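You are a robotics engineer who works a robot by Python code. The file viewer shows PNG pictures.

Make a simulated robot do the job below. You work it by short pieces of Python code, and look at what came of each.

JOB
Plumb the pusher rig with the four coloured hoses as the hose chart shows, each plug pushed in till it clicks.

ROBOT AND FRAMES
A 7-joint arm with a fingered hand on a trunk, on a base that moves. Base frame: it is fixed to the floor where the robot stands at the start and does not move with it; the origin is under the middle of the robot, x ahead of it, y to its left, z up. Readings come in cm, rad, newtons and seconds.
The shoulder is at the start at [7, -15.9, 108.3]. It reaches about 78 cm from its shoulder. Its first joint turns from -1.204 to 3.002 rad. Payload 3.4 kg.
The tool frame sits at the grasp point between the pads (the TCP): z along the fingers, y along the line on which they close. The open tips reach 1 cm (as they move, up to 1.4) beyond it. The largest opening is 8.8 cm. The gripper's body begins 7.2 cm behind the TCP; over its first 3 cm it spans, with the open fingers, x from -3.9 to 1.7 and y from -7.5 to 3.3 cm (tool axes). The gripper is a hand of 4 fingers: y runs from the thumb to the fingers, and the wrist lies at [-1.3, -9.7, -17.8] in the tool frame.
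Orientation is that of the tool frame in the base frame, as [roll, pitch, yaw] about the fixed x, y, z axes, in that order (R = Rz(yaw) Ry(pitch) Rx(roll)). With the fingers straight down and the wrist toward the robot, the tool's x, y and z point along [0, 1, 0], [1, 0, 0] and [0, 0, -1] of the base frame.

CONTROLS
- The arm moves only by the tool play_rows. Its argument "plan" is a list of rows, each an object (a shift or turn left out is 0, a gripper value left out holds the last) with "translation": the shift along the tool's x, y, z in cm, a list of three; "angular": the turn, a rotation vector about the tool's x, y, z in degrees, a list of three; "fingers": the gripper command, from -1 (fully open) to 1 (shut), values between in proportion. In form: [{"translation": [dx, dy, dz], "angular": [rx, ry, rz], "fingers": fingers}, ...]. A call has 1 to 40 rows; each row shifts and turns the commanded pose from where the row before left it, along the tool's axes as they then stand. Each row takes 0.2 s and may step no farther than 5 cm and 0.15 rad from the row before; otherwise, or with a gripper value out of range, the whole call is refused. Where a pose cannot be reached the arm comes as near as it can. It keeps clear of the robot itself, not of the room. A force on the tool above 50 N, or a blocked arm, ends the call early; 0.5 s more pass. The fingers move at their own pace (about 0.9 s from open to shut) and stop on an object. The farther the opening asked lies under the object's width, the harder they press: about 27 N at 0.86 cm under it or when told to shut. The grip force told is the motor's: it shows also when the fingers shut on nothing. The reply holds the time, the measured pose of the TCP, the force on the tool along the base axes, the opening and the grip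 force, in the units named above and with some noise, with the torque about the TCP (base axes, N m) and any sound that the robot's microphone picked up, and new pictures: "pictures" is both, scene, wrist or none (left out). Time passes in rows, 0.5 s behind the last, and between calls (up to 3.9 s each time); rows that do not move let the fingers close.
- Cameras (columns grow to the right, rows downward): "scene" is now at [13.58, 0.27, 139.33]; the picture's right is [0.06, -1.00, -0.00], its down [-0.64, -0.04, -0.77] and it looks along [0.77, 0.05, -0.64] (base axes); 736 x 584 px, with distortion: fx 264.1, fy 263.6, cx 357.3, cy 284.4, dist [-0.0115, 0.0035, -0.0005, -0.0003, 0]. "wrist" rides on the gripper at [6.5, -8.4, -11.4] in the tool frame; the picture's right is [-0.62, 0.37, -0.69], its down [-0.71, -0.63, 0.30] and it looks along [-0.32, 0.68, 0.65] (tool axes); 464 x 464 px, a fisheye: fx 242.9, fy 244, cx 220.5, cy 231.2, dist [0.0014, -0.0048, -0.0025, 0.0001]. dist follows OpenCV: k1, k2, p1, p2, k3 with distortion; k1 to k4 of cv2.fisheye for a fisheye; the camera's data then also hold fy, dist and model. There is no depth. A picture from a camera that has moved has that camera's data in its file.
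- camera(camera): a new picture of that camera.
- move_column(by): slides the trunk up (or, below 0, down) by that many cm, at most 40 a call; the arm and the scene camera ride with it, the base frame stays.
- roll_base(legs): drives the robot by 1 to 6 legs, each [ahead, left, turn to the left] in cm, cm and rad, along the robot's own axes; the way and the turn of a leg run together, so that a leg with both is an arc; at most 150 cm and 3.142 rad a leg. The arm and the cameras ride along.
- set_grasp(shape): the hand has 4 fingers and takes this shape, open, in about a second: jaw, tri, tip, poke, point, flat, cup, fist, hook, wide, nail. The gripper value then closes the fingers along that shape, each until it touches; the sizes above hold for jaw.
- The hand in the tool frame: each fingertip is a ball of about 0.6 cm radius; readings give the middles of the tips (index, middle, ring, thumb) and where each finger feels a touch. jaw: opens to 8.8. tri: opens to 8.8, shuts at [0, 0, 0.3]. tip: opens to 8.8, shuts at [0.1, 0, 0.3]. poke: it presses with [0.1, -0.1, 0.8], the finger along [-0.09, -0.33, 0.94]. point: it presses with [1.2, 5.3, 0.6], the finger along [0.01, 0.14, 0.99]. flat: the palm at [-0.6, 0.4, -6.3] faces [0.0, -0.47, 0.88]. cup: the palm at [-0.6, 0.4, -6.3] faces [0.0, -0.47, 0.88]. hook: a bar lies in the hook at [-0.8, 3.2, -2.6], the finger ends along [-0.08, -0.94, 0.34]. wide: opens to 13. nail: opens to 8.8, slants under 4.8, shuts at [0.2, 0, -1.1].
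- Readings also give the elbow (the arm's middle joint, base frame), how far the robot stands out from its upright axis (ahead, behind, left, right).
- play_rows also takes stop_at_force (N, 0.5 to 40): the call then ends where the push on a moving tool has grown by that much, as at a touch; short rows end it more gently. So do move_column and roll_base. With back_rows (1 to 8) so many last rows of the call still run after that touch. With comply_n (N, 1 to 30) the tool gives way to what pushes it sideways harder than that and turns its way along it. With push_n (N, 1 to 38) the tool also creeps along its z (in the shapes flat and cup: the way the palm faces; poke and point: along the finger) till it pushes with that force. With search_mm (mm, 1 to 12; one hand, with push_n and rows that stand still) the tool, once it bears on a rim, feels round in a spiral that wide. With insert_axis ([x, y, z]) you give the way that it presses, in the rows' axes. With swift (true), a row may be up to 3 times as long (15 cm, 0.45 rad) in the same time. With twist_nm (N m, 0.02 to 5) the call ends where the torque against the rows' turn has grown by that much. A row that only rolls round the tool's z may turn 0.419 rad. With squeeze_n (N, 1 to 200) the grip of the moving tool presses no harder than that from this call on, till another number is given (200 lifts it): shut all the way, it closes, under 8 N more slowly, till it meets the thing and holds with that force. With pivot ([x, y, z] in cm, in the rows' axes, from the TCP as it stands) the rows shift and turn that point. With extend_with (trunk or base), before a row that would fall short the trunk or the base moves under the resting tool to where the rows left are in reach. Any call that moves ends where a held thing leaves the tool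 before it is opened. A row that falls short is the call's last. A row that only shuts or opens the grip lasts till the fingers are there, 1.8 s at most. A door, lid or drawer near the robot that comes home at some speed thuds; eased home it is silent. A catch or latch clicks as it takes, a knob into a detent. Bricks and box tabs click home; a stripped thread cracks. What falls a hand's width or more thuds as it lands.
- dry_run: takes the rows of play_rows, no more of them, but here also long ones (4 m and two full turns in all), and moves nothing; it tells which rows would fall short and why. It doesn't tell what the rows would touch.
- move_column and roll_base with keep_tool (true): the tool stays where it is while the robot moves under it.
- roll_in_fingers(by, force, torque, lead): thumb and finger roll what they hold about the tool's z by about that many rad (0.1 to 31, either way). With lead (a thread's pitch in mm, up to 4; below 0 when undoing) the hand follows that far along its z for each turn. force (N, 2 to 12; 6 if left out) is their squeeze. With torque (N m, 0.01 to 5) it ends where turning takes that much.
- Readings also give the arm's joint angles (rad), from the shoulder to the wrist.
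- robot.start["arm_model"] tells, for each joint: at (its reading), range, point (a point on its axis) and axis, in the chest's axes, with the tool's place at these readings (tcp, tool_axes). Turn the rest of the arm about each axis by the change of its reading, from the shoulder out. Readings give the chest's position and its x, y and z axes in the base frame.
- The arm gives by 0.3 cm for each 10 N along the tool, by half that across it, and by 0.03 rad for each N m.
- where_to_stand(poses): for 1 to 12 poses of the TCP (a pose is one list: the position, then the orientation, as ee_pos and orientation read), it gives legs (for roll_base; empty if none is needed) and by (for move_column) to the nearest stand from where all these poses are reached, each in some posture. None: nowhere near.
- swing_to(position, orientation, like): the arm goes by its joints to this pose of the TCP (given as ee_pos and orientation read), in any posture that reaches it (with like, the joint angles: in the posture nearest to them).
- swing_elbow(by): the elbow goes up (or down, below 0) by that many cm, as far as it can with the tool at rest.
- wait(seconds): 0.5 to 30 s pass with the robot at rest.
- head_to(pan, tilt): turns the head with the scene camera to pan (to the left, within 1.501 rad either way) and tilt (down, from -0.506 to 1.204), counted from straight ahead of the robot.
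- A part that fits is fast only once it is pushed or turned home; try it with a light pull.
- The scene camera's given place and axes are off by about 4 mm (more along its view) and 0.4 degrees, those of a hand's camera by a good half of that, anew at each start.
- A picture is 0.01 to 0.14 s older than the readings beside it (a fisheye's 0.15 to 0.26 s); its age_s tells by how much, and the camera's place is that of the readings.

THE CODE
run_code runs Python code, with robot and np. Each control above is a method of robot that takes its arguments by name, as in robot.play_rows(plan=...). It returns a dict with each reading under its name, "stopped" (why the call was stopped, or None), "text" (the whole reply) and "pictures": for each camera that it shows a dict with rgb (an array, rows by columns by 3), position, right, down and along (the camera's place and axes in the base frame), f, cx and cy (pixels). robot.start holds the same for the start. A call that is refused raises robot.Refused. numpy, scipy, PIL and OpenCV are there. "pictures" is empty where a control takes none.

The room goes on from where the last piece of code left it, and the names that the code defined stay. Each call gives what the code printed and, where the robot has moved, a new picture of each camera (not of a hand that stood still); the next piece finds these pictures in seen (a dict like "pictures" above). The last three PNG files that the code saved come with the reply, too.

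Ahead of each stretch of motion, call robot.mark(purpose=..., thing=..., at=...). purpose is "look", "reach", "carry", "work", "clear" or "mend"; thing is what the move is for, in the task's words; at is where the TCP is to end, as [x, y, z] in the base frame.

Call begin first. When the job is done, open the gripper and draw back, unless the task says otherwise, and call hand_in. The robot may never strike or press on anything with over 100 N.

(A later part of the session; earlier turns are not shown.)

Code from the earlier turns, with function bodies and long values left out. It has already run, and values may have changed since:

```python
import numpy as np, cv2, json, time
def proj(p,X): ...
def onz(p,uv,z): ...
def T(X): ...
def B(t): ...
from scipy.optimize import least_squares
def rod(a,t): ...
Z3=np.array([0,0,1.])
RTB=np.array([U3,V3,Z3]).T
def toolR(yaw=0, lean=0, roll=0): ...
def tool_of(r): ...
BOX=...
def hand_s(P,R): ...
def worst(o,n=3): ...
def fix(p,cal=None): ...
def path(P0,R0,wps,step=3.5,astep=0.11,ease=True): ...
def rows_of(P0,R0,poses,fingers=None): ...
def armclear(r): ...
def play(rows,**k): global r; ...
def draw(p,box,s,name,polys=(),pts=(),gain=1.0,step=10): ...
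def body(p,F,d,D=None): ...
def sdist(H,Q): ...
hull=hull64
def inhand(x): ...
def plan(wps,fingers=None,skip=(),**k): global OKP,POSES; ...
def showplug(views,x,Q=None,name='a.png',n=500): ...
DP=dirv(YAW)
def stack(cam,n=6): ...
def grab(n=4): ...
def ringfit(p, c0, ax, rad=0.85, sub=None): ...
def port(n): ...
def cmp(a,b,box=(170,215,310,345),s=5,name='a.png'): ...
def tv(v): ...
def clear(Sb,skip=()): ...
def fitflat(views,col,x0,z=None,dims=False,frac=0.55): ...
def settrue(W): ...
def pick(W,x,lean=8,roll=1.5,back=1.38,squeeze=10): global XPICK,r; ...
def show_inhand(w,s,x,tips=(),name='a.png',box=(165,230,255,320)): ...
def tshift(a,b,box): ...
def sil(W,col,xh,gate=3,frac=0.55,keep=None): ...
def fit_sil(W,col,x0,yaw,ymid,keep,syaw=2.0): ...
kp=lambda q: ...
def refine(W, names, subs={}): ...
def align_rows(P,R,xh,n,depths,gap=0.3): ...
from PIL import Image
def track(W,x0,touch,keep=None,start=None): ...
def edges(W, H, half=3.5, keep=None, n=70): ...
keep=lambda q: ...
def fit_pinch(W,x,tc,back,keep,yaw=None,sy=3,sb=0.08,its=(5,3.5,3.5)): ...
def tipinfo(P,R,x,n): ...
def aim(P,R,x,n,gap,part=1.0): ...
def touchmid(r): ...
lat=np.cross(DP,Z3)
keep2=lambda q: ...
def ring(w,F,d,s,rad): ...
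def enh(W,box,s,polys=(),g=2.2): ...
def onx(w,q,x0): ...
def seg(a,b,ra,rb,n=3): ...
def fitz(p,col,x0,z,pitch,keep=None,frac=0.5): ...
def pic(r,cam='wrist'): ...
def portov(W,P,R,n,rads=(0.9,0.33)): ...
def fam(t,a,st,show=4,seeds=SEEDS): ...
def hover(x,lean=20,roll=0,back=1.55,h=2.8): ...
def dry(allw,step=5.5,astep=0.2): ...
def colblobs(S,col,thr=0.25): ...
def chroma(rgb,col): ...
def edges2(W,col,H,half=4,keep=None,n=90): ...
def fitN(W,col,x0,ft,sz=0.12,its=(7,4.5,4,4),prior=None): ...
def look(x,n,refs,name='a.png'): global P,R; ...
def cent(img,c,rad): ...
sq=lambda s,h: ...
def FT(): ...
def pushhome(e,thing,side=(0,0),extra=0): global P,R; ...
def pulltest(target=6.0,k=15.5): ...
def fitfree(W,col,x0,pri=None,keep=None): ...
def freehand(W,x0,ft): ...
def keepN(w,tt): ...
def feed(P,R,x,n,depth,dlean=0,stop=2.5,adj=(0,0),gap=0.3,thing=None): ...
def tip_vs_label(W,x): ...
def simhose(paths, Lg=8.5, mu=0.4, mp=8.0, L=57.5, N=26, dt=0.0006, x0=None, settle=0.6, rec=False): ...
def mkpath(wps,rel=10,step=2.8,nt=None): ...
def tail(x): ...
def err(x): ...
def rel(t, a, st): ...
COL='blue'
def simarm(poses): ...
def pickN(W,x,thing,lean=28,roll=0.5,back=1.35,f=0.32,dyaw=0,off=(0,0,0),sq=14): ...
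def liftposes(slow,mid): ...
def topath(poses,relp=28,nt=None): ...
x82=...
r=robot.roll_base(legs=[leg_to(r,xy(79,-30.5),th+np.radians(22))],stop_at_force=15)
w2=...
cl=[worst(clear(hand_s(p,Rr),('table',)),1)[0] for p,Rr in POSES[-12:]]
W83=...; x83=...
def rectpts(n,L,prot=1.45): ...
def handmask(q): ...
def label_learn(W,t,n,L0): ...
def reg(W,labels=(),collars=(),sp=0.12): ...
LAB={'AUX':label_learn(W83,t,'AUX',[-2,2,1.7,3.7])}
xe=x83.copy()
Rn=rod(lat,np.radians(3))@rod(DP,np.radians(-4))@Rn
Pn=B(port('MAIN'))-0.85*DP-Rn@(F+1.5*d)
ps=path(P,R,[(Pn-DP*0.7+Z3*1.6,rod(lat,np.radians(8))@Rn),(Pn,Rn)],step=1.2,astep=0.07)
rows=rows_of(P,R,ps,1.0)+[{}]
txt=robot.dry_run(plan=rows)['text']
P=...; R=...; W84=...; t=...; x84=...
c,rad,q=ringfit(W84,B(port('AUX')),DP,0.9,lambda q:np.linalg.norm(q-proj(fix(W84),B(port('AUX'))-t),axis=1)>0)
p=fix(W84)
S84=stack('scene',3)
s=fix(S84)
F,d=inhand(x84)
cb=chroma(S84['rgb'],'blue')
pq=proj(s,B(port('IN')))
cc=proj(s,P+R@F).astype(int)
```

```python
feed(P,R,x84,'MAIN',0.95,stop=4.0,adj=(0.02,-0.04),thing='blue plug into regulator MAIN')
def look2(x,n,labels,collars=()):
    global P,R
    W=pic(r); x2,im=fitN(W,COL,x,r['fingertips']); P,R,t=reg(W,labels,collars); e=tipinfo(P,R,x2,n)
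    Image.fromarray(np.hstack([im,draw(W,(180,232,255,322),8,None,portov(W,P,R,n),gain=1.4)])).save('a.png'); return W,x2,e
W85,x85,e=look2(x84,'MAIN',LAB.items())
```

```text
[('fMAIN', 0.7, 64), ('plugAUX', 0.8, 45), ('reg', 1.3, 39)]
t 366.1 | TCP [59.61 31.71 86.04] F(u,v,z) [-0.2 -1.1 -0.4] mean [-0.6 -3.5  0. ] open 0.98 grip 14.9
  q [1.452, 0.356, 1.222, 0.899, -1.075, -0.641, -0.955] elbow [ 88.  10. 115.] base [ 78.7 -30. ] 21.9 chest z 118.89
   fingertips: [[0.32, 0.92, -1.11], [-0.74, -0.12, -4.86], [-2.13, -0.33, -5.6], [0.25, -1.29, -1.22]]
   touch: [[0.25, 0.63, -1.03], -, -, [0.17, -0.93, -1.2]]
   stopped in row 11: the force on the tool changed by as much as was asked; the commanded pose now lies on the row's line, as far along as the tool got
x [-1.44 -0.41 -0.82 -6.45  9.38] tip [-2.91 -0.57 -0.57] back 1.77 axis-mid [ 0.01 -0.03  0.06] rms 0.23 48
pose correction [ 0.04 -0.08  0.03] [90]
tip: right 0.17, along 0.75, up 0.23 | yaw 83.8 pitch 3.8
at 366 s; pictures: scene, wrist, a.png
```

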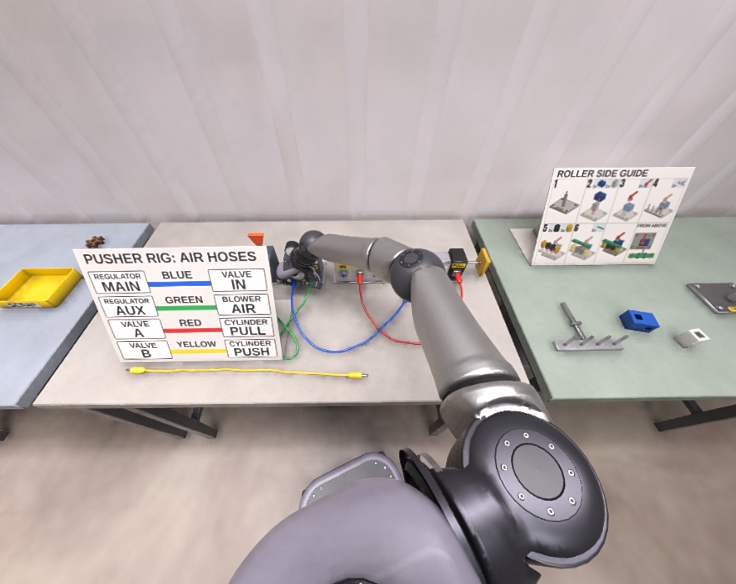

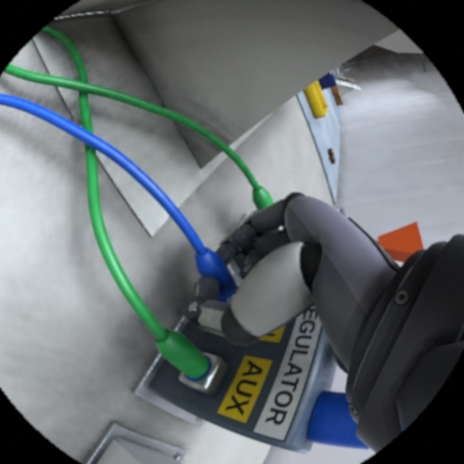

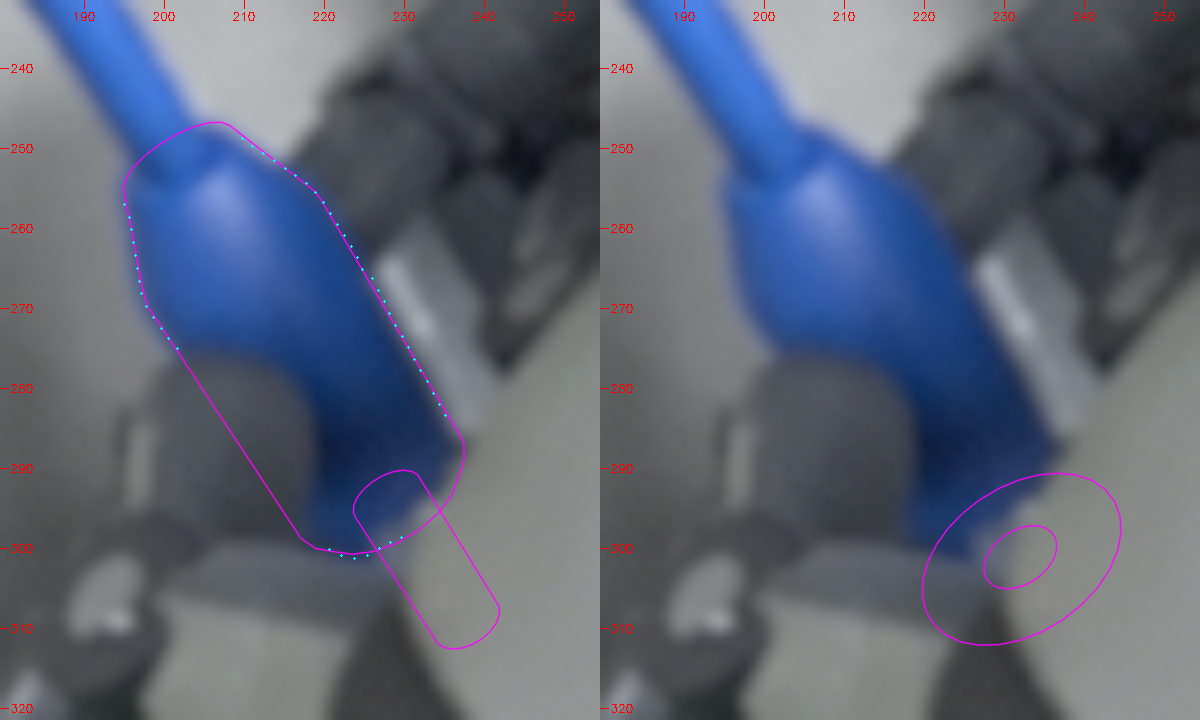

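```python
def pushhome(depth,thing,side=(0,0),lean=0,extra=0):
    P,R=tool_of(r); f=RTB.T@np.array(r['ft_force']); PV=np.array([0.26,-0.17,-1.17])
    robot.mark(purpose='work',thing=thing,at=(P+DP*(1.7-depth)).tolist())
    pv=P+R@PV; k=max(3,int(np.ceil(lean/3.5))); ps=[]
    for i in range(1,k+1):
        R1=R@rod(np.array([0,1.,0]),np.radians(-lean*i/k)); ps.append((pv+(lat*side[0]+Z3*side[1]+DP*0.15)*i/k-R1@PV,R1))
    play(rows_of(P,R,ps,1.0)+[{},{}],squeeze_n=200); P1,R1=ps[-1]
    L=(1.7-depth-0.15)+1.35+f[1]/15+extra; n=int(np.ceil(L/0.2)); print('push',L)
    play(rows_of(P1,R1,[(P1+DP*L*k/n,R1) for k in range(1,n+1)],1.0)+[{}],stop_at_force=24+min(FT()[1],0),pictures='wrist')
    return 'snap' in r['text']
ok=pushhome(0.65,'blue plug into regulator MAIN',lean=9); print(ok)
W86,x86,e=look2(np.array([-1.2,-0.25,-0.6,-2,21]),'MAIN',LAB.items())
```

```text
t 367.1 | TCP [59.52 32.18 85.94] F(u,v,z) [-0.5 -3.2 -2. ] mean [-0.3 -2.5 -1.7] open 0.76 grip 26.7
  q [1.529, 0.384, 1.066, 1.059, -1.236, -0.438, -0.773] elbow [ 89.  10. 116.] base [ 78.7 -30. ] 21.9 chest z 118.89
   fingertips: [[0.27, 0.95, -1.04], [-0.74, -0.12, -4.86], [-2.13, -0.33, -5.6], [0.27, -1.29, -1.2]]
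   touch: [[0.24, 0.67, -0.83], -, -, [0.18, -0.89, -1.07]]
push 2.1793513606545485
t 369.9 | TCP [59.4  33.34 86.01] F(u,v,z) [  2.  -20.7  -2.1] mean None open 0.81 grip 26.5
  q [1.473, 0.356, 1.147, 0.937, -1.162, -0.492, -0.923] elbow [ 88.  10. 115.] base [ 78.7 -30. ] 21.9 chest z 118.79
   fingertips: [[0.25, 0.84, -0.97], [-0.74, -0.12, -4.86], [-2.13, -0.33, -5.6], [0.45, -1.32, -1.11]]
   touch: [[0.2, 0.51, -0.93], -, -, [0.42, -0.97, -1.08]]
   heard: snap
True
x [ -1.15  -0.59  -0.76 -13.04  11.93] tip [-2.58 -0.93 -0.46] back 1.57 axis-mid [-0.01 -0.01 -0.03] rms 0.31 58
pose correction [ 0.01 -0.03  0.03] [83]
tip: right 0.40, along 1.66, up 0.49 | yaw 78.1 pitch 10.3
at 370 s; pictures: scene, wrist, a.png
```

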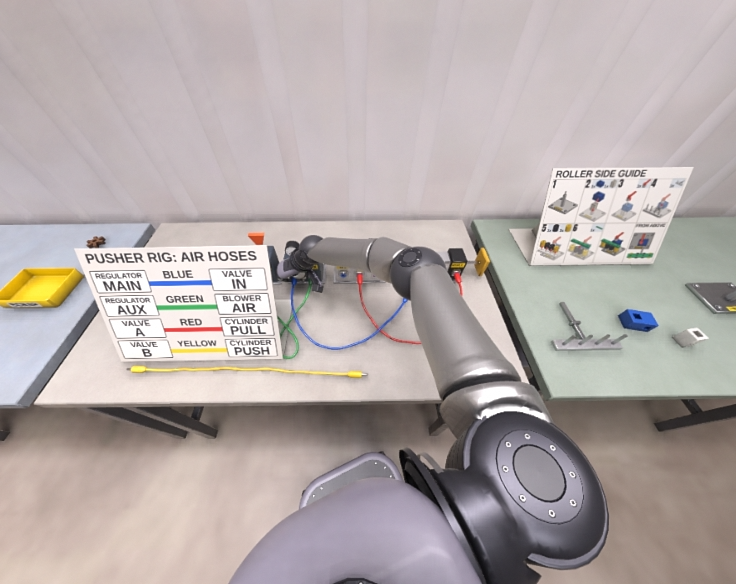

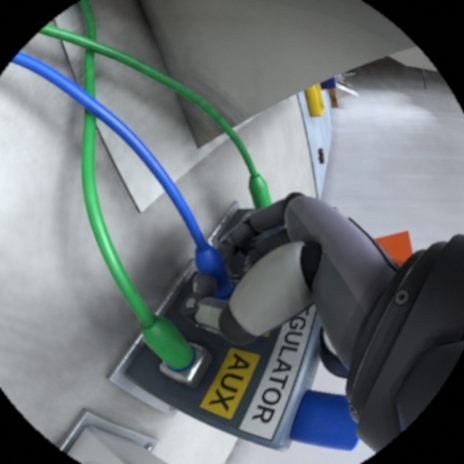

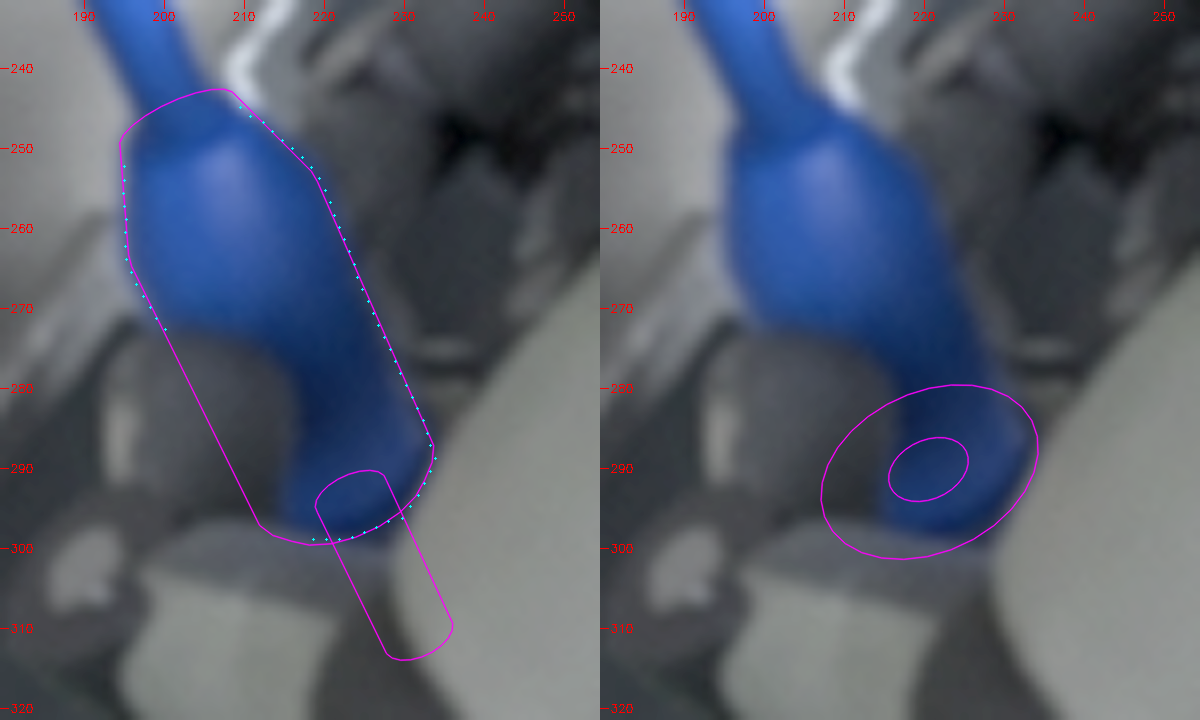

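```python
print(pulltest(6.0,15.5))
W87=pic(r); cmp(W86,W87,box=(180,232,255,322),s=8)
xt,Q=fitflat([fix(S84)],'blue',np.r_[T(onz(fix(S84),(409,294),82.8))[:2],0,60]); print(xt); showplug([fix(S84)],xt,Q,n=500,name='b.png')
```

```text
t 371.1 | TCP [59.49 32.92 86.11] F(u,v,z) [ 0.1  4.9 -1.6] mean [ 0.4  4.4 -1.6] open 0.66 grip 26.7
  q [1.522, 0.382, 1.077, 1.033, -1.208, -0.438, -0.813] elbow [ 89.  10. 116.] base [ 78.7 -30. ] 21.8 chest z 118.77
   fingertips: [[0.25, 0.9, -0.99], [-0.74, -0.12, -4.86], [-2.13, -0.33, -5.6], [0.15, -1.29, -1.29]]
   touch: [[0.2, 0.6, -0.98], -, -, [0.15, -0.87, -1.08]]
4.408020568062119
[93.923 29.292 82.82  56.307  0.   ]
at 371 s; pictures: scene, wrist, a.png, b.png
```

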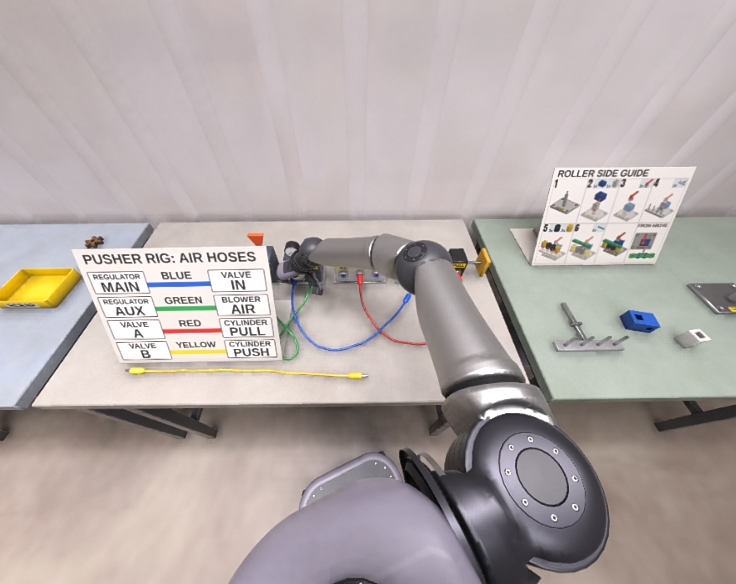

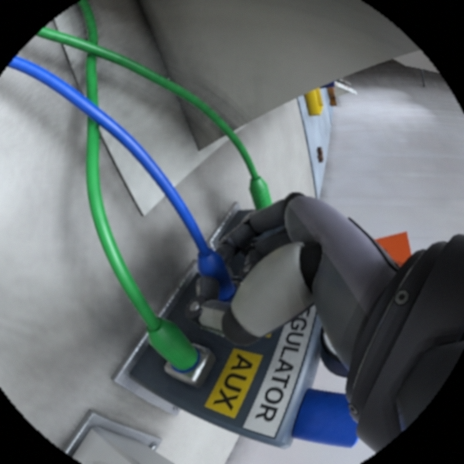

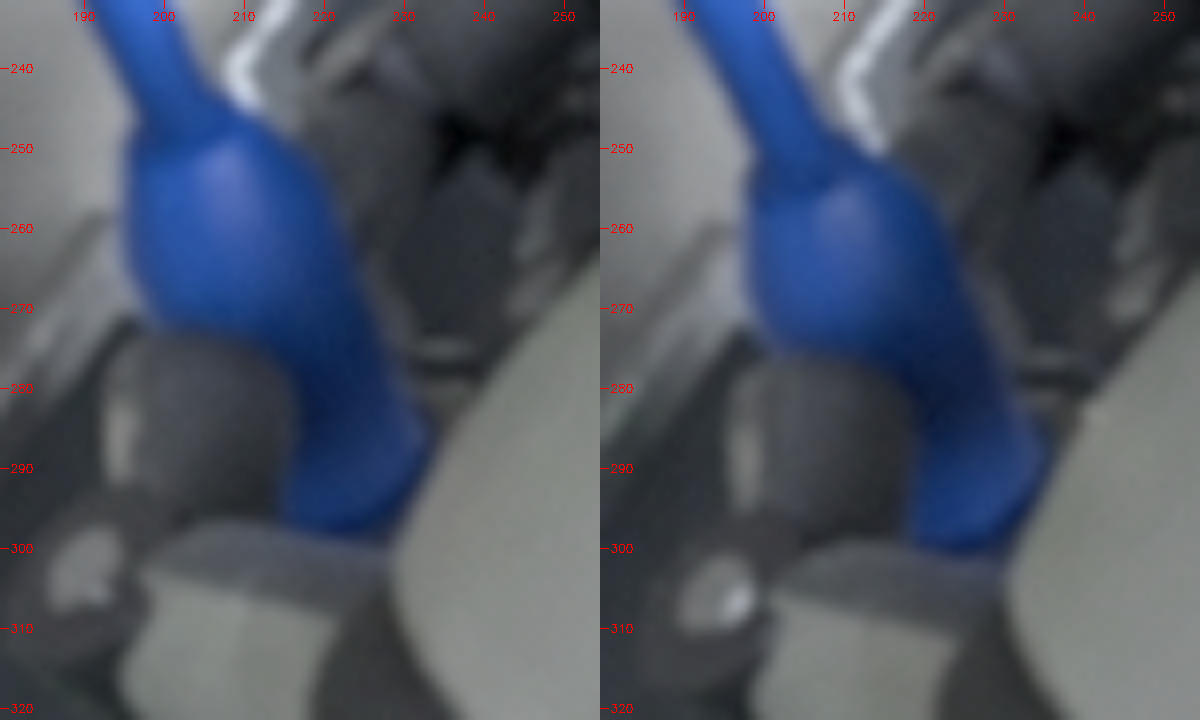

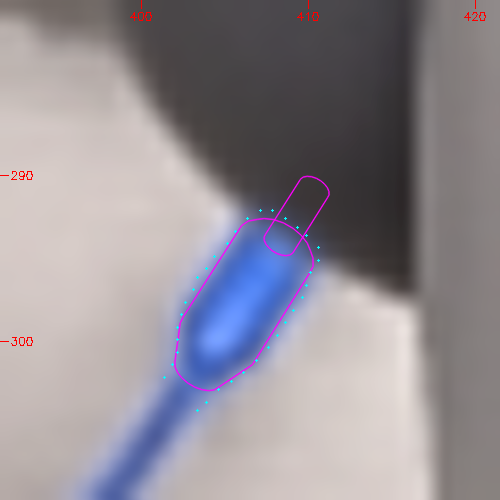

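```python
BOX['plugMAIN']=((59.0,26,86.2),(60.55,33.9,87.8))
xt=np.array([94.3,30,82.82,56,0]); Ph,Rg=hover(xt,lean=28,h=3.2)
P,R=tool_of(r); up=T(P-R[:,2]*3.8)
wps=[(up,R),(np.array([70,29,95]),(82,25,0)),(np.array([88,27,93]),(62,28,0)),(Ph,Rg)]
rows=plan(wps,fingers=0.5,skip=('table','plugMAIN'),step=3.8,astep=0.12)
print([worst(clear(hand_s(p,Rr),('table',)),1)[0] for p,Rr in POSES])
for q in rows[2:]: q['fingers']=0.32
if OKP:
    robot.mark(purpose='clear',thing='blue plug in regulator MAIN',at=B(up).tolist())
    play([{'fingers':0.5}]+rows[:2])
    robot.mark(purpose='reach',thing='second plug of the blue hose',at=B(Ph).tolist())
    play(rows[2:],pictures='both'); print(armclear(r))
    W88,S88=grab(3)
    xt2,q,b=fitz(fix(W88),'blue',xt,82.82,0); print(xt2,b)
    showplug([fix(W88),fix(S88)],xt2,[q,()],n=600)
```

```text
14 rows; min hand clearance (('plugAUX', 1.4, 45), 0) every row is in reach
[('plugMAIN', 0.4, 47), ('reg', 3.0, 63), ('reg', 4.7, 64), ('regtop', 5.8, 62), ('regtop', 6.6, 62), ('valve', 7.1, 54), ('plugA', 7.2, 45), ('plugA', 7.0, 54), ('plugA', 6.8, 54), ('valve', 7.5, 62), ('valve', 6.1, 62), ('cyl', 4.8, 62), ('fPUSH', 3.2, 62), ('fPUSH', 2.1, 62)]
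t 373.4 | TCP [59.64 30.99 90.47] F(u,v,z) [0.4 0.  0.5] mean None open 2.33 grip 0.0
  q [1.709, 0.431, 0.951, 1.251, -1.285, -0.407, -0.588] elbow [ 90.  11. 121.] base [ 78.7 -30. ] 21.9 chest z 118.73
   fingertips: [[0.14, 1.75, -1.17], [-0.89, -0.32, -4.0], [-2.12, -0.6, -4.74], [0.22, -1.8, -1.1]]
t 377.1 | TCP [93.79 29.11 85.05] F(u,v,z) [-0.2  0.2 -0.5] mean None open 2.95 grip 0.0
  q [1.927, 1.34, 0.579, 1.803, -2.644, -0.33, 0.531] elbow [113.   0. 119.] base [ 78.7 -30. ] 21.9 chest z 118.74
   fingertips: [[0.12, 2.04, -1.07], [-0.89, -0.32, -4.0], [-2.12, -0.6, -4.74], [0.11, -2.24, -1.13]]
[('plugPULL', 15.3, 15), ('table', 15.9, 15)]
[94.027 29.129 82.82  56.598  0.   ] 0.25889059827857985
at 377 s; pictures: scene, wrist, a.png
```

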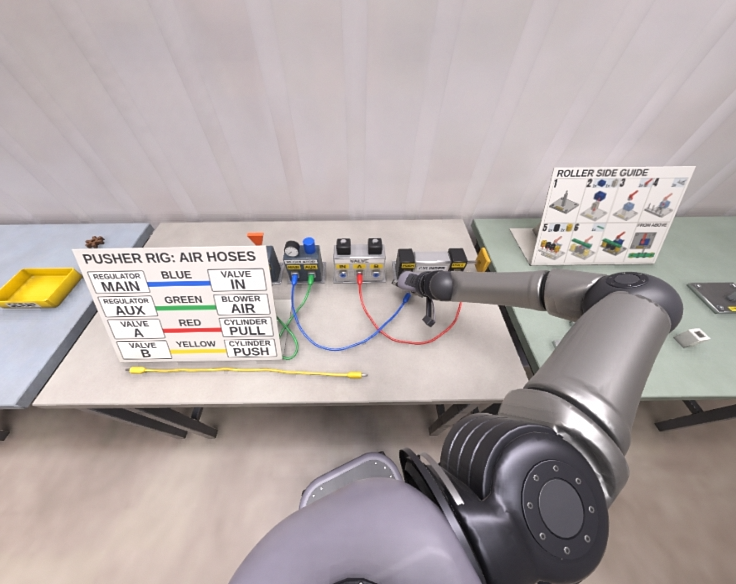

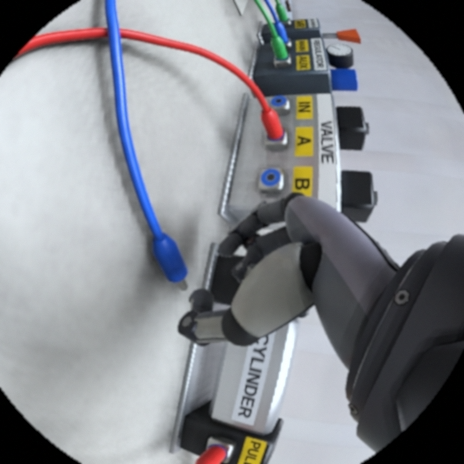

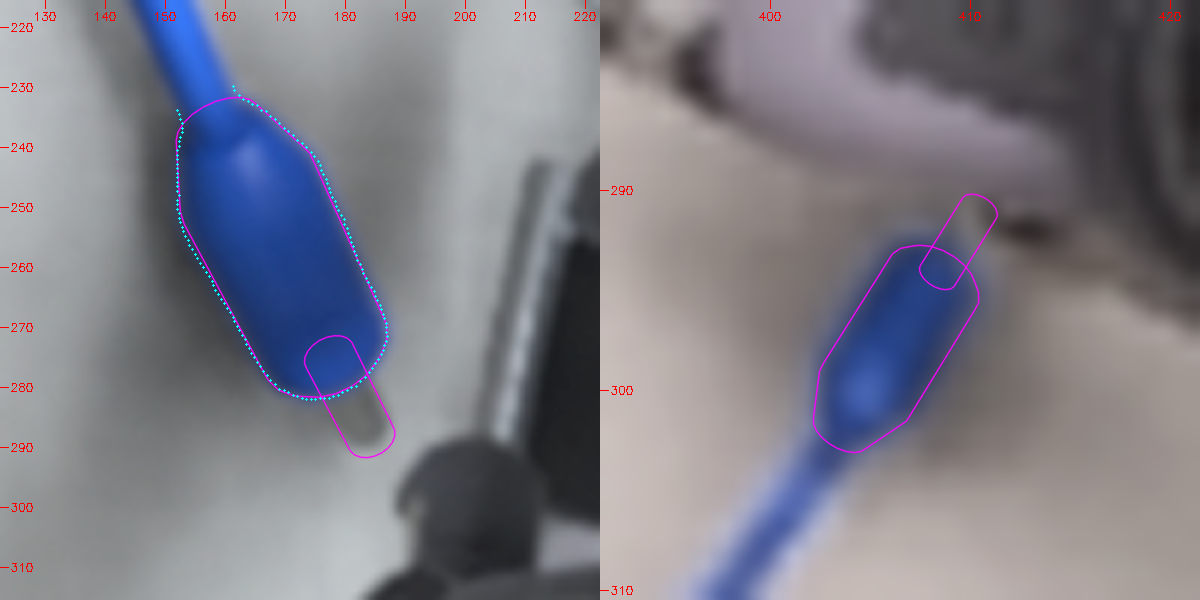

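```python
if pickN(W88,xt2,'second plug of the blue hose',back=1.2,sq=13):
    W89=pic(r); x89,im=fitN(W89,COL,np.array([-1.2,-0.15,-0.4,0,29.]),r['fingertips']); Image.fromarray(im).save('a.png')
    F,d=inhand(x89); Rg=toolR(89.2,27,-4); Pp=T(B(port('IN'))-0.95*DP-Rg@(F+1.5*d)); P0=T(tool_of(r)[0])
    wps=[(P0+[-0.2,-0.2,2.5],(57,29,0)),(np.array([87,27.5,90.5]),(70,34,-1)),(Pp+[1.2,-1.6,5.6],toolR(89.2,33,-4))]
    rows=plan(wps,skip=('table',),step=2.4,astep=0.11)
    if OKP and r['opening']>0.7 and abs(x89[3])<12:
        robot.mark(purpose='carry',thing='blue hose plug to valve IN',at=B(Pp).tolist())
        play(rows+[{}],pictures='both'); W90=pic(r); x90,im2=fitN(W90,COL,x89,r['fingertips']); Image.fromarray(np.hstack([im,im2])).save('a.png')
        P,R=W90['tool']; tipinfo(P,R,x90,'IN'); draw(W90,(130,220,290,440),4,'b.png',portov(W90,P,R,'IN')+portov(W90,P,R,'A')+portov(W90,P,R,'B'),gain=1.3)
```

```text
12 [('fPUSH', 2.5, 62), ('cyl', 3.7, 62)] every row is in reach

t 380.4 | TCP [93.91 28.79 81.83] F(u,v,z) [-0.6 -0.4 -0.7] mean None open 3.02 grip 0.1
  q [1.515, 1.344, 0.935, 1.742, -2.859, -0.321, 0.682] elbow [113.   0. 117.] base [ 78.7 -30. ] 21.9 chest z 118.87
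   fingertips: [[0.04, 2.07, -1.19], [-0.89, -0.32, -4.0], [-2.12, -0.6, -4.74], [0.11, -2.24, -1.13]]
   stopped in row 12: the force on the tool changed by as much as was asked; the commanded pose now lies on the row's line, as far along as the tool got
ball z 82.78
t 382.6 | TCP [93.98 28.9  82.02] F(u,v,z) [0.2 1.6 4.3] mean [-0.1  1.3  3.8] open 1.0 grip 12.6
  q [1.511, 1.344, 0.939, 1.737, -2.864, -0.316, 0.688] elbow [113.   0. 117.] base [ 78.7 -30. ] 21.9 chest z 118.88
   fingertips: [[0.51, 0.87, -1.08], [-0.78, -0.31, -4.69], [-2.08, -0.61, -5.21], [0.2, -1.3, -1.21]]
   touch: [[0.47, 0.7, -0.88], -, -, [0.19, -0.94, -1.2]]
x [-0.48 -0.2  -0.73  3.1  32.16] tip [-1.75 -0.13  0.07] back 0.93 axis-mid [-0.05 -0.03 -0.08] rms 0.24 55
12 rows; min hand clearance (('fPUSH', 2.4, 62), 0) every row is in reach
t 386.1 | TCP [75.23 29.44 91.6 ] F(u,v,z) [-0.5  0.3 -0.1] mean None open 1.01 grip 5.6
  q [1.972, 0.911, 0.675, 1.775, -2.005, -0.239, -0.169] elbow [104.   7. 124.] base [ 78.7 -30. ] 21.9 chest z 118.82
   fingertips: [[0.27, 0.87, -0.99], [-0.71, -0.26, -4.77], [-2.22, -0.27, -5.39], [0.3, -1.37, -1.18]]
   touch: [[0.24, 0.7, -0.96], -, -, [0.27, -1.05, -1.24]]
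x [-0.56 -0.29 -0.93  0.3  18.18] tip [-1.98 -0.28 -0.46] back 0.85 axis-mid [-0.04 -0.04 -0.11] rms 0.20 60
tip: right 1.36, along -2.67, up 6.08 | yaw 90.7 pitch 14.7
at 387 s; pictures: scene, wrist, a.png, b.png
```

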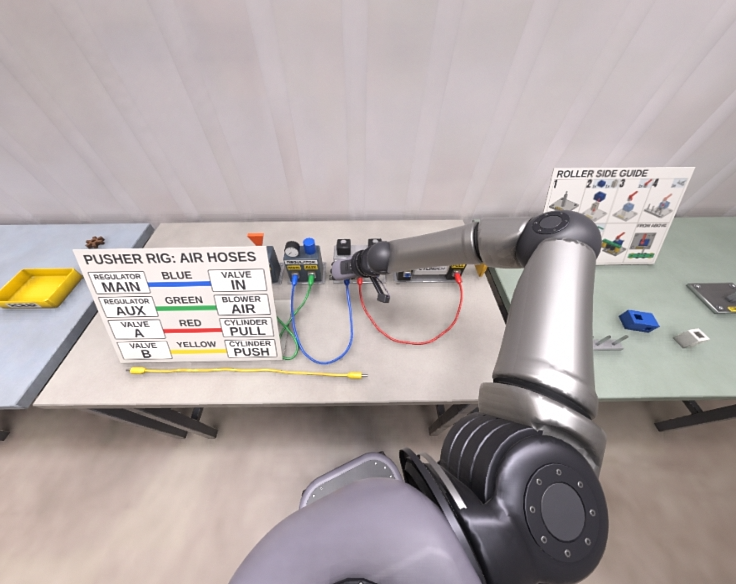

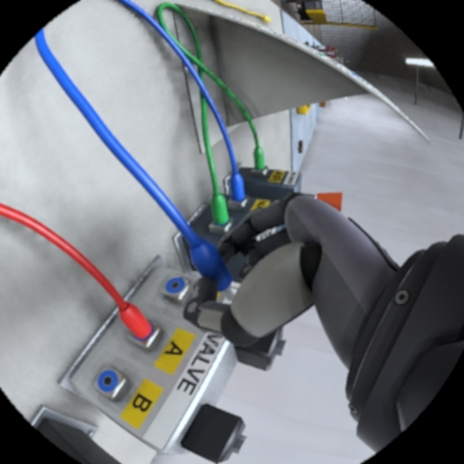

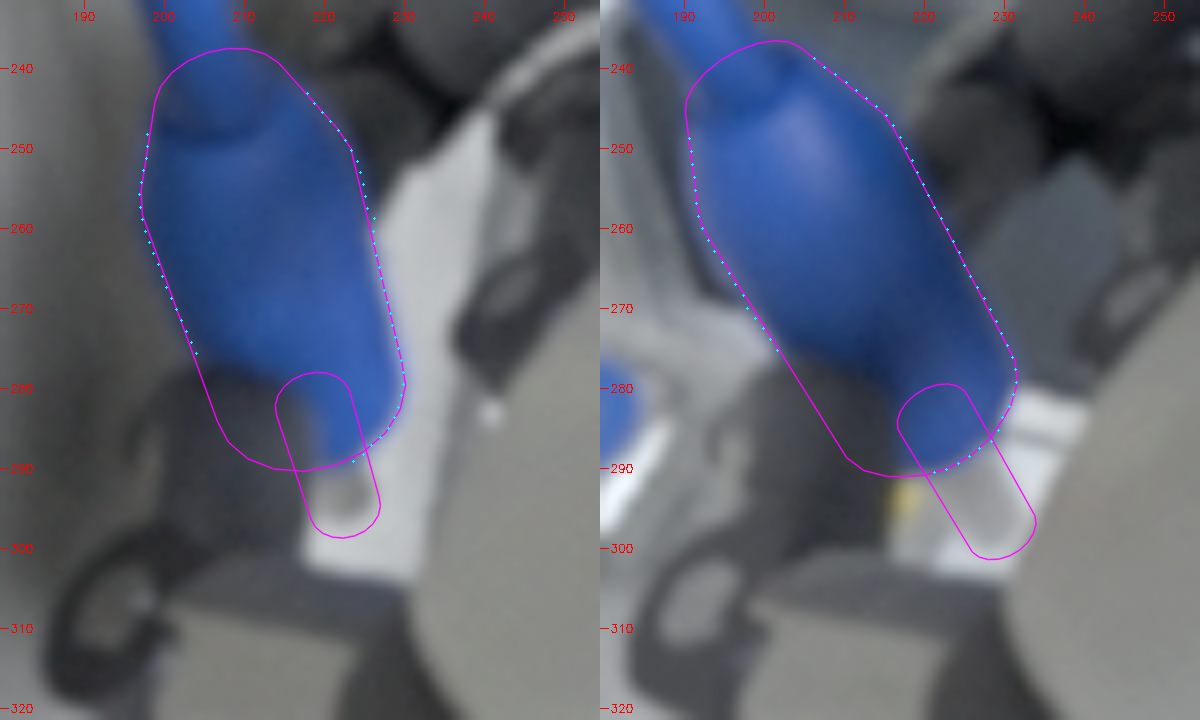

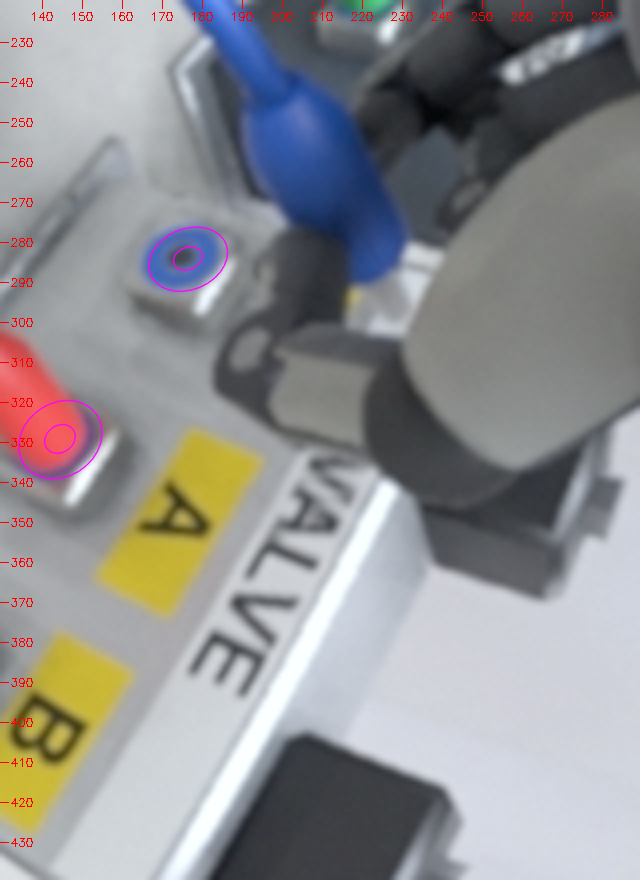

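```python
P,R,t=reg(W90,(),['IN','B'])
LAB['A']=label_learn(W90,t,'A',[-2,2,1.7,3.6])
xe=x90.copy(); xe[4]-=2
Pn,Rn=aim(P,R,xe,'IN',0.75,1.0); Rn=rod(lat,np.radians(2))@Rn; F,d=inhand(xe); Pn=B(port('IN'))-0.7*DP-Rn@(F+1.5*d)
ps=path(P,R,[(Pn-DP*0.7+Z3*1.6,rod(lat,np.radians(8))@Rn),(Pn,Rn)],step=1.2,astep=0.07); rows=rows_of(P,R,ps,1.0)+[{}]
txt=robot.dry_run(plan=rows)['text']; print(txt[:30],worst(clear(hand_s(Pn+DP*1.3,Rn),('table',)),3))
if txt.startswith('every'):
    play(rows,squeeze_n=17,pictures='wrist'); W91,x91,e=look2(xe,'IN',[('A',LAB['A'])],['B'] if False else [])
    draw(W91,(150,220,330,460),4,'b.png',portov(W91,P,R,'IN')+portov(W91,P,R,'A')+portov(W91,P,R,'B'),gain=1.3)
```

```text
pose correction [-0.11  0.14  0.06] []
label A [-1.95  1.84  1.67  3.45] 90
every row is in reach
fingerti [('fIN', 0.6, 64), ('plugA', 0.8, 44), ('valve', 0.9, 63)]
t 393.6 | TCP [73.92 31.2  85.63] F(u,v,z) [-0.2  0.  -0.1] mean None open 1.01 grip 7.1
  q [1.623, 0.801, 0.967, 1.382, -1.073, -0.414, -1.03] elbow [100.   9. 119.] base [ 78.7 -30. ] 21.9 chest z 119.05
   fingertips: [[0.36, 0.81, -1.15], [-0.71, -0.26, -4.77], [-2.22, -0.27, -5.39], [0.16, -1.36, -1.18]]
   touch: [[0.3, 0.53, -1.13], -, -, [0.3, -1.0, -1.02]]
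x [-0.62 -0.19 -1.1   6.44  6.97] tip [-2.1  -0.02 -0.92] back 0.88 axis-mid [-0.01 -0.01 -0.04] rms 0.16 62
pose correction [-0.16 -0.04  0.02] [90]
tip: right -0.36, along -0.62, up 0.15 | yaw 96.1 pitch 10.3
at 394 s; pictures: scene, wrist, a.png, b.png
```

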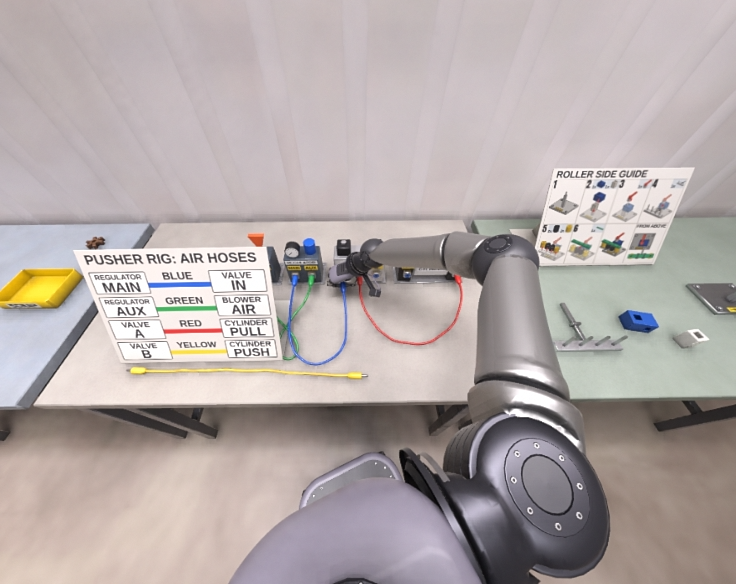

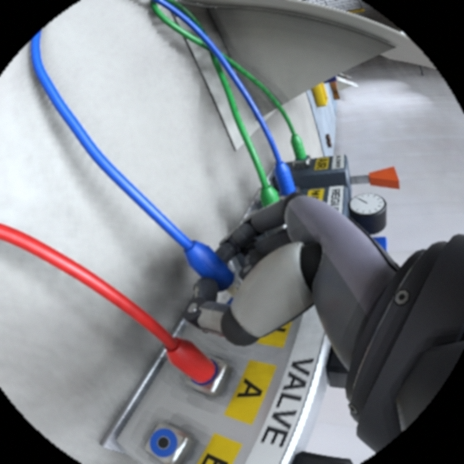

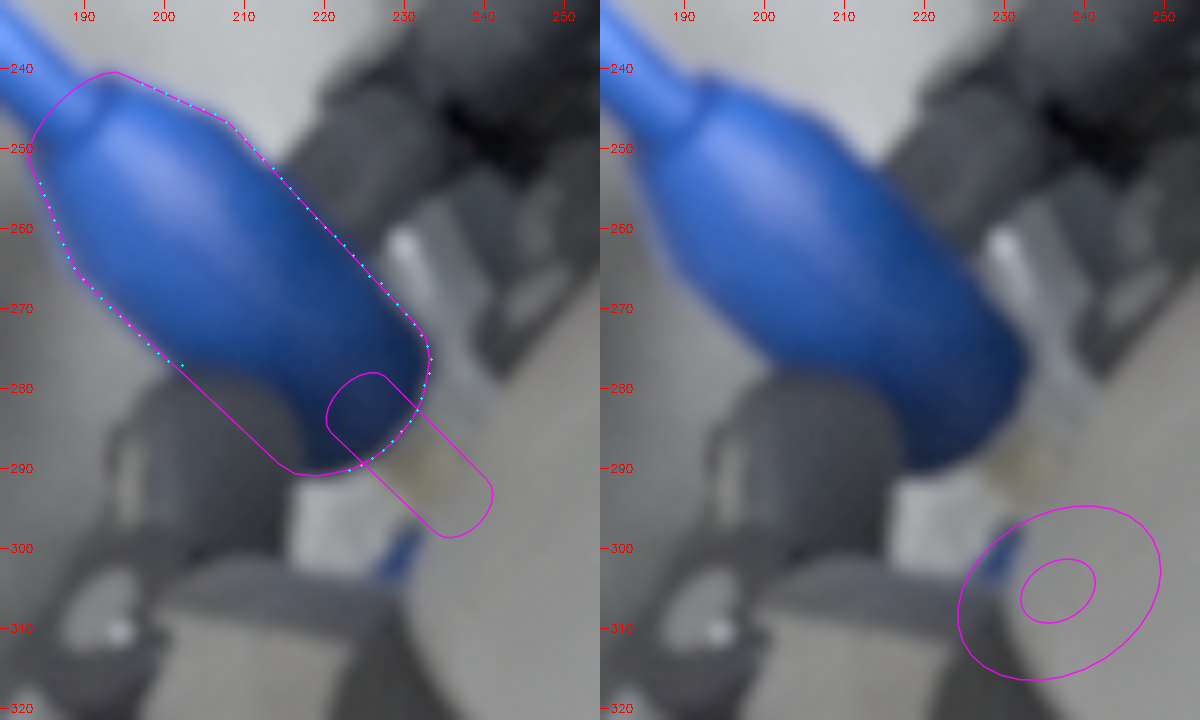

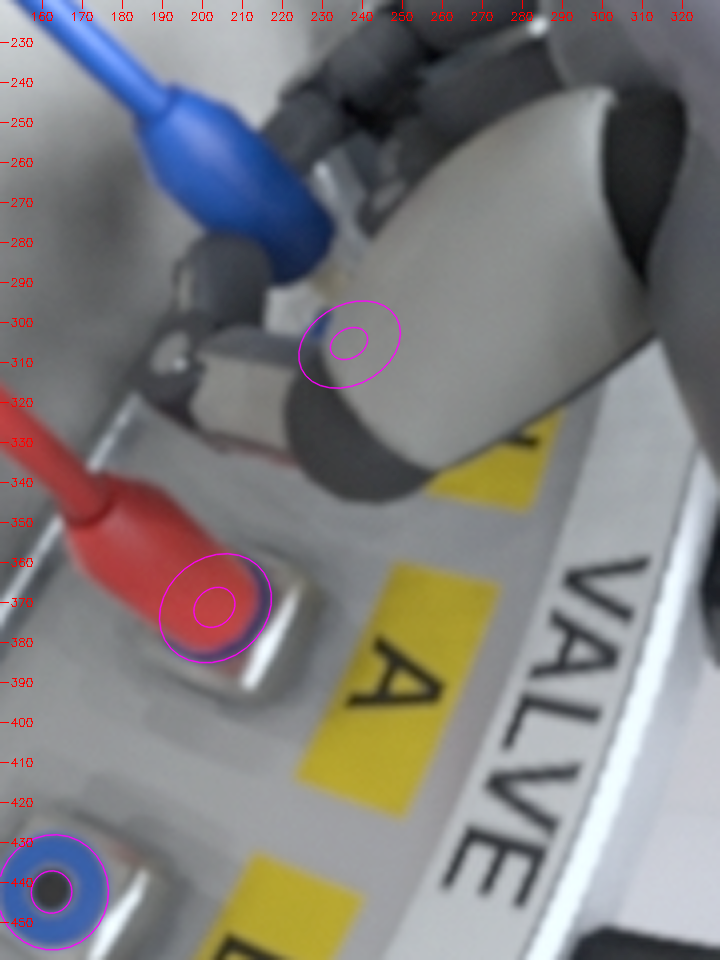

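```python
Pn,Rn=aim(P,R,x91,'IN',0.2,0.4)
ps=path(P,R,[(Pn,Rn)],step=0.2,astep=0.03,ease=False); rows=rows_of(P,R,ps)+[{},{}]
print(worst(clear(hand_s(Pn+DP*0.9,Rn),('table',)),3))
robot.mark(purpose='work',thing='blue plug into valve IN',at=(Pn+DP*1.9).tolist())
play(rows,stop_at_force=3.5,pictures='wrist'); W92,x92,e=look2(x91,'IN',[('A',LAB['A'])],['B'])
```

```text
[('fIN', 0.2, 64), ('valve', 0.5, 39), ('plugA', 0.6, 44)]
t 395.7 | TCP [74.2  31.52 85.55] F(u,v,z) [ 0.8  0.2 -0.7] mean [ 0.1  0.2 -0.1] open 1.01 grip 7.9
  q [1.602, 0.787, 0.997, 1.321, -1.009, -0.48, -1.035] elbow [100.   9. 118.] base [ 78.7 -30. ] 21.9 chest z 119.05
   fingertips: [[0.36, 0.81, -1.15], [-0.71, -0.26, -4.77], [-2.22, -0.27, -5.39], [0.16, -1.36, -1.18]]
   touch: [[0.32, 0.62, -1.09], -, -, [0.31, -1.05, -1.2]]
x [-0.61 -0.18 -1.17  4.99  4.36] tip [-2.1  -0.05 -1.05] back 0.87 axis-mid [-0.    0.02 -0.07] rms 0.14 62
pose correction [ 0.03  0.   -0.05] [90]
tip: right 0.01, along -0.25, up 0.21 | yaw 92.3 pitch 9.3
at 396 s; pictures: scene, wrist, a.png
```

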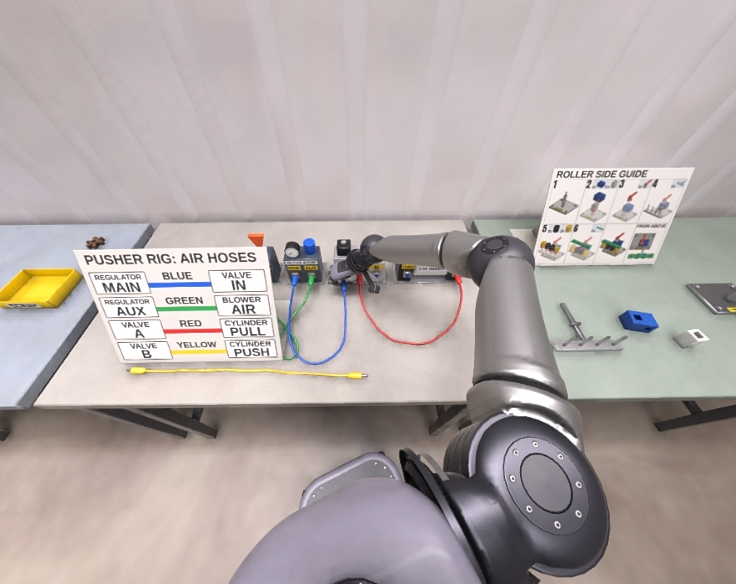

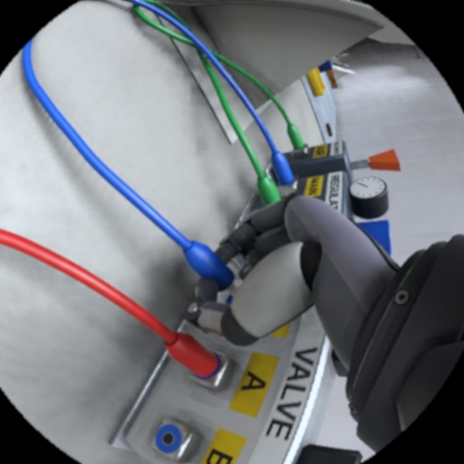

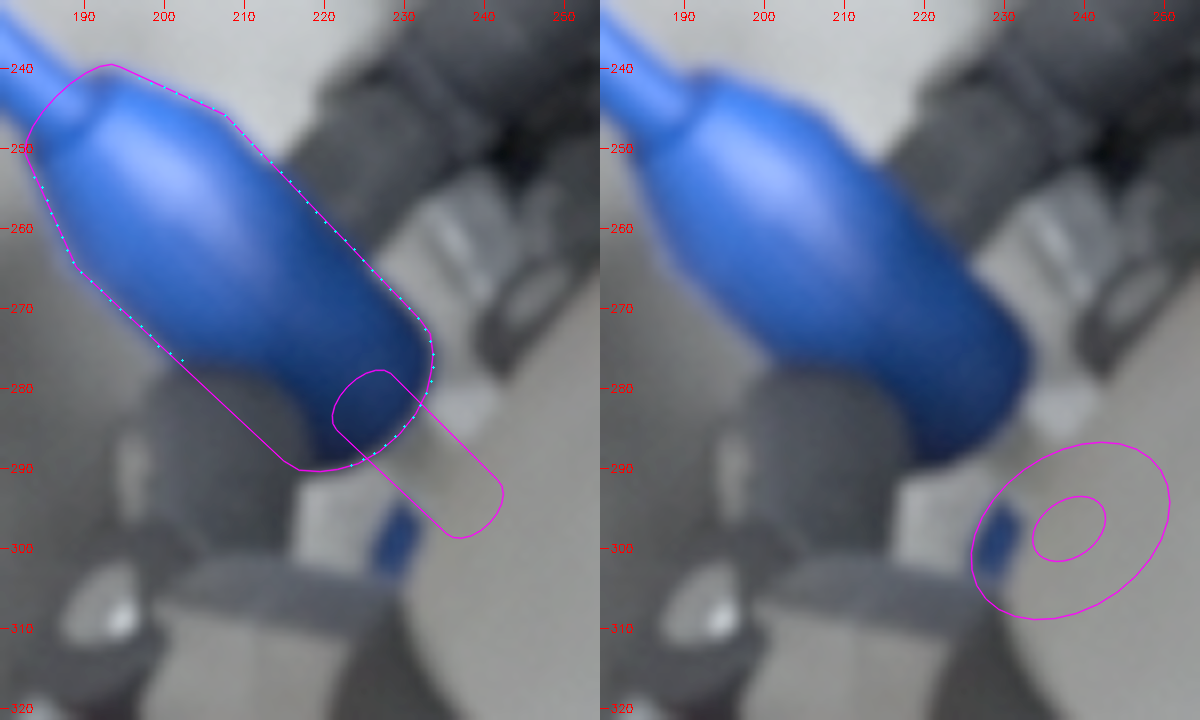

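```python
rows=[{'translation':tv(v)} for v in ([0.02,0.05,-0.17],[0,0.15,0],[0,0.15,0],[0,0.15,0.01],[0,0.15,0.03],[0,0.15,0.05],[0,0.15,0.05])]+[{},{}]
play(rows,stop_at_force=3.5,pictures='wrist'); W93,x93,e=look2(x92,'IN',[('A',LAB['A'])],['B'])
```

```text
t 398.1 | TCP [74.34 32.22 85.62] F(u,v,z) [ 0.4 -0.4 -0.7] mean None open 0.99 grip 11.1
  q [1.581, 0.775, 1.019, 1.278, -0.983, -0.497, -1.073] elbow [100.   9. 118.] base [ 78.7 -30. ] 21.8 chest z 119.05
   fingertips: [[0.55, 0.9, -1.14], [-0.71, -0.26, -4.77], [-2.22, -0.27, -5.39], [0.16, -1.36, -1.18]]
   touch: [[0.41, 0.62, -1.09], -, -, [0.29, -1.05, -1.09]]
   stopped in row 8: the force on the tool changed by as much as was asked; the commanded pose now lies on the row's line, as far along as the tool got
x [-0.55 -0.08 -1.11  8.23  6.32] tip [-2.02  0.13 -0.95] back 0.91 axis-mid [-0.    0.02 -0.05] rms 0.23 61
pose correction [-0.16  0.08 -0.13] [89]
tip: right -0.10, along 0.40, up -0.08 | yaw 95.3 pitch 7.2
at 398 s; pictures: scene, wrist, a.png
```

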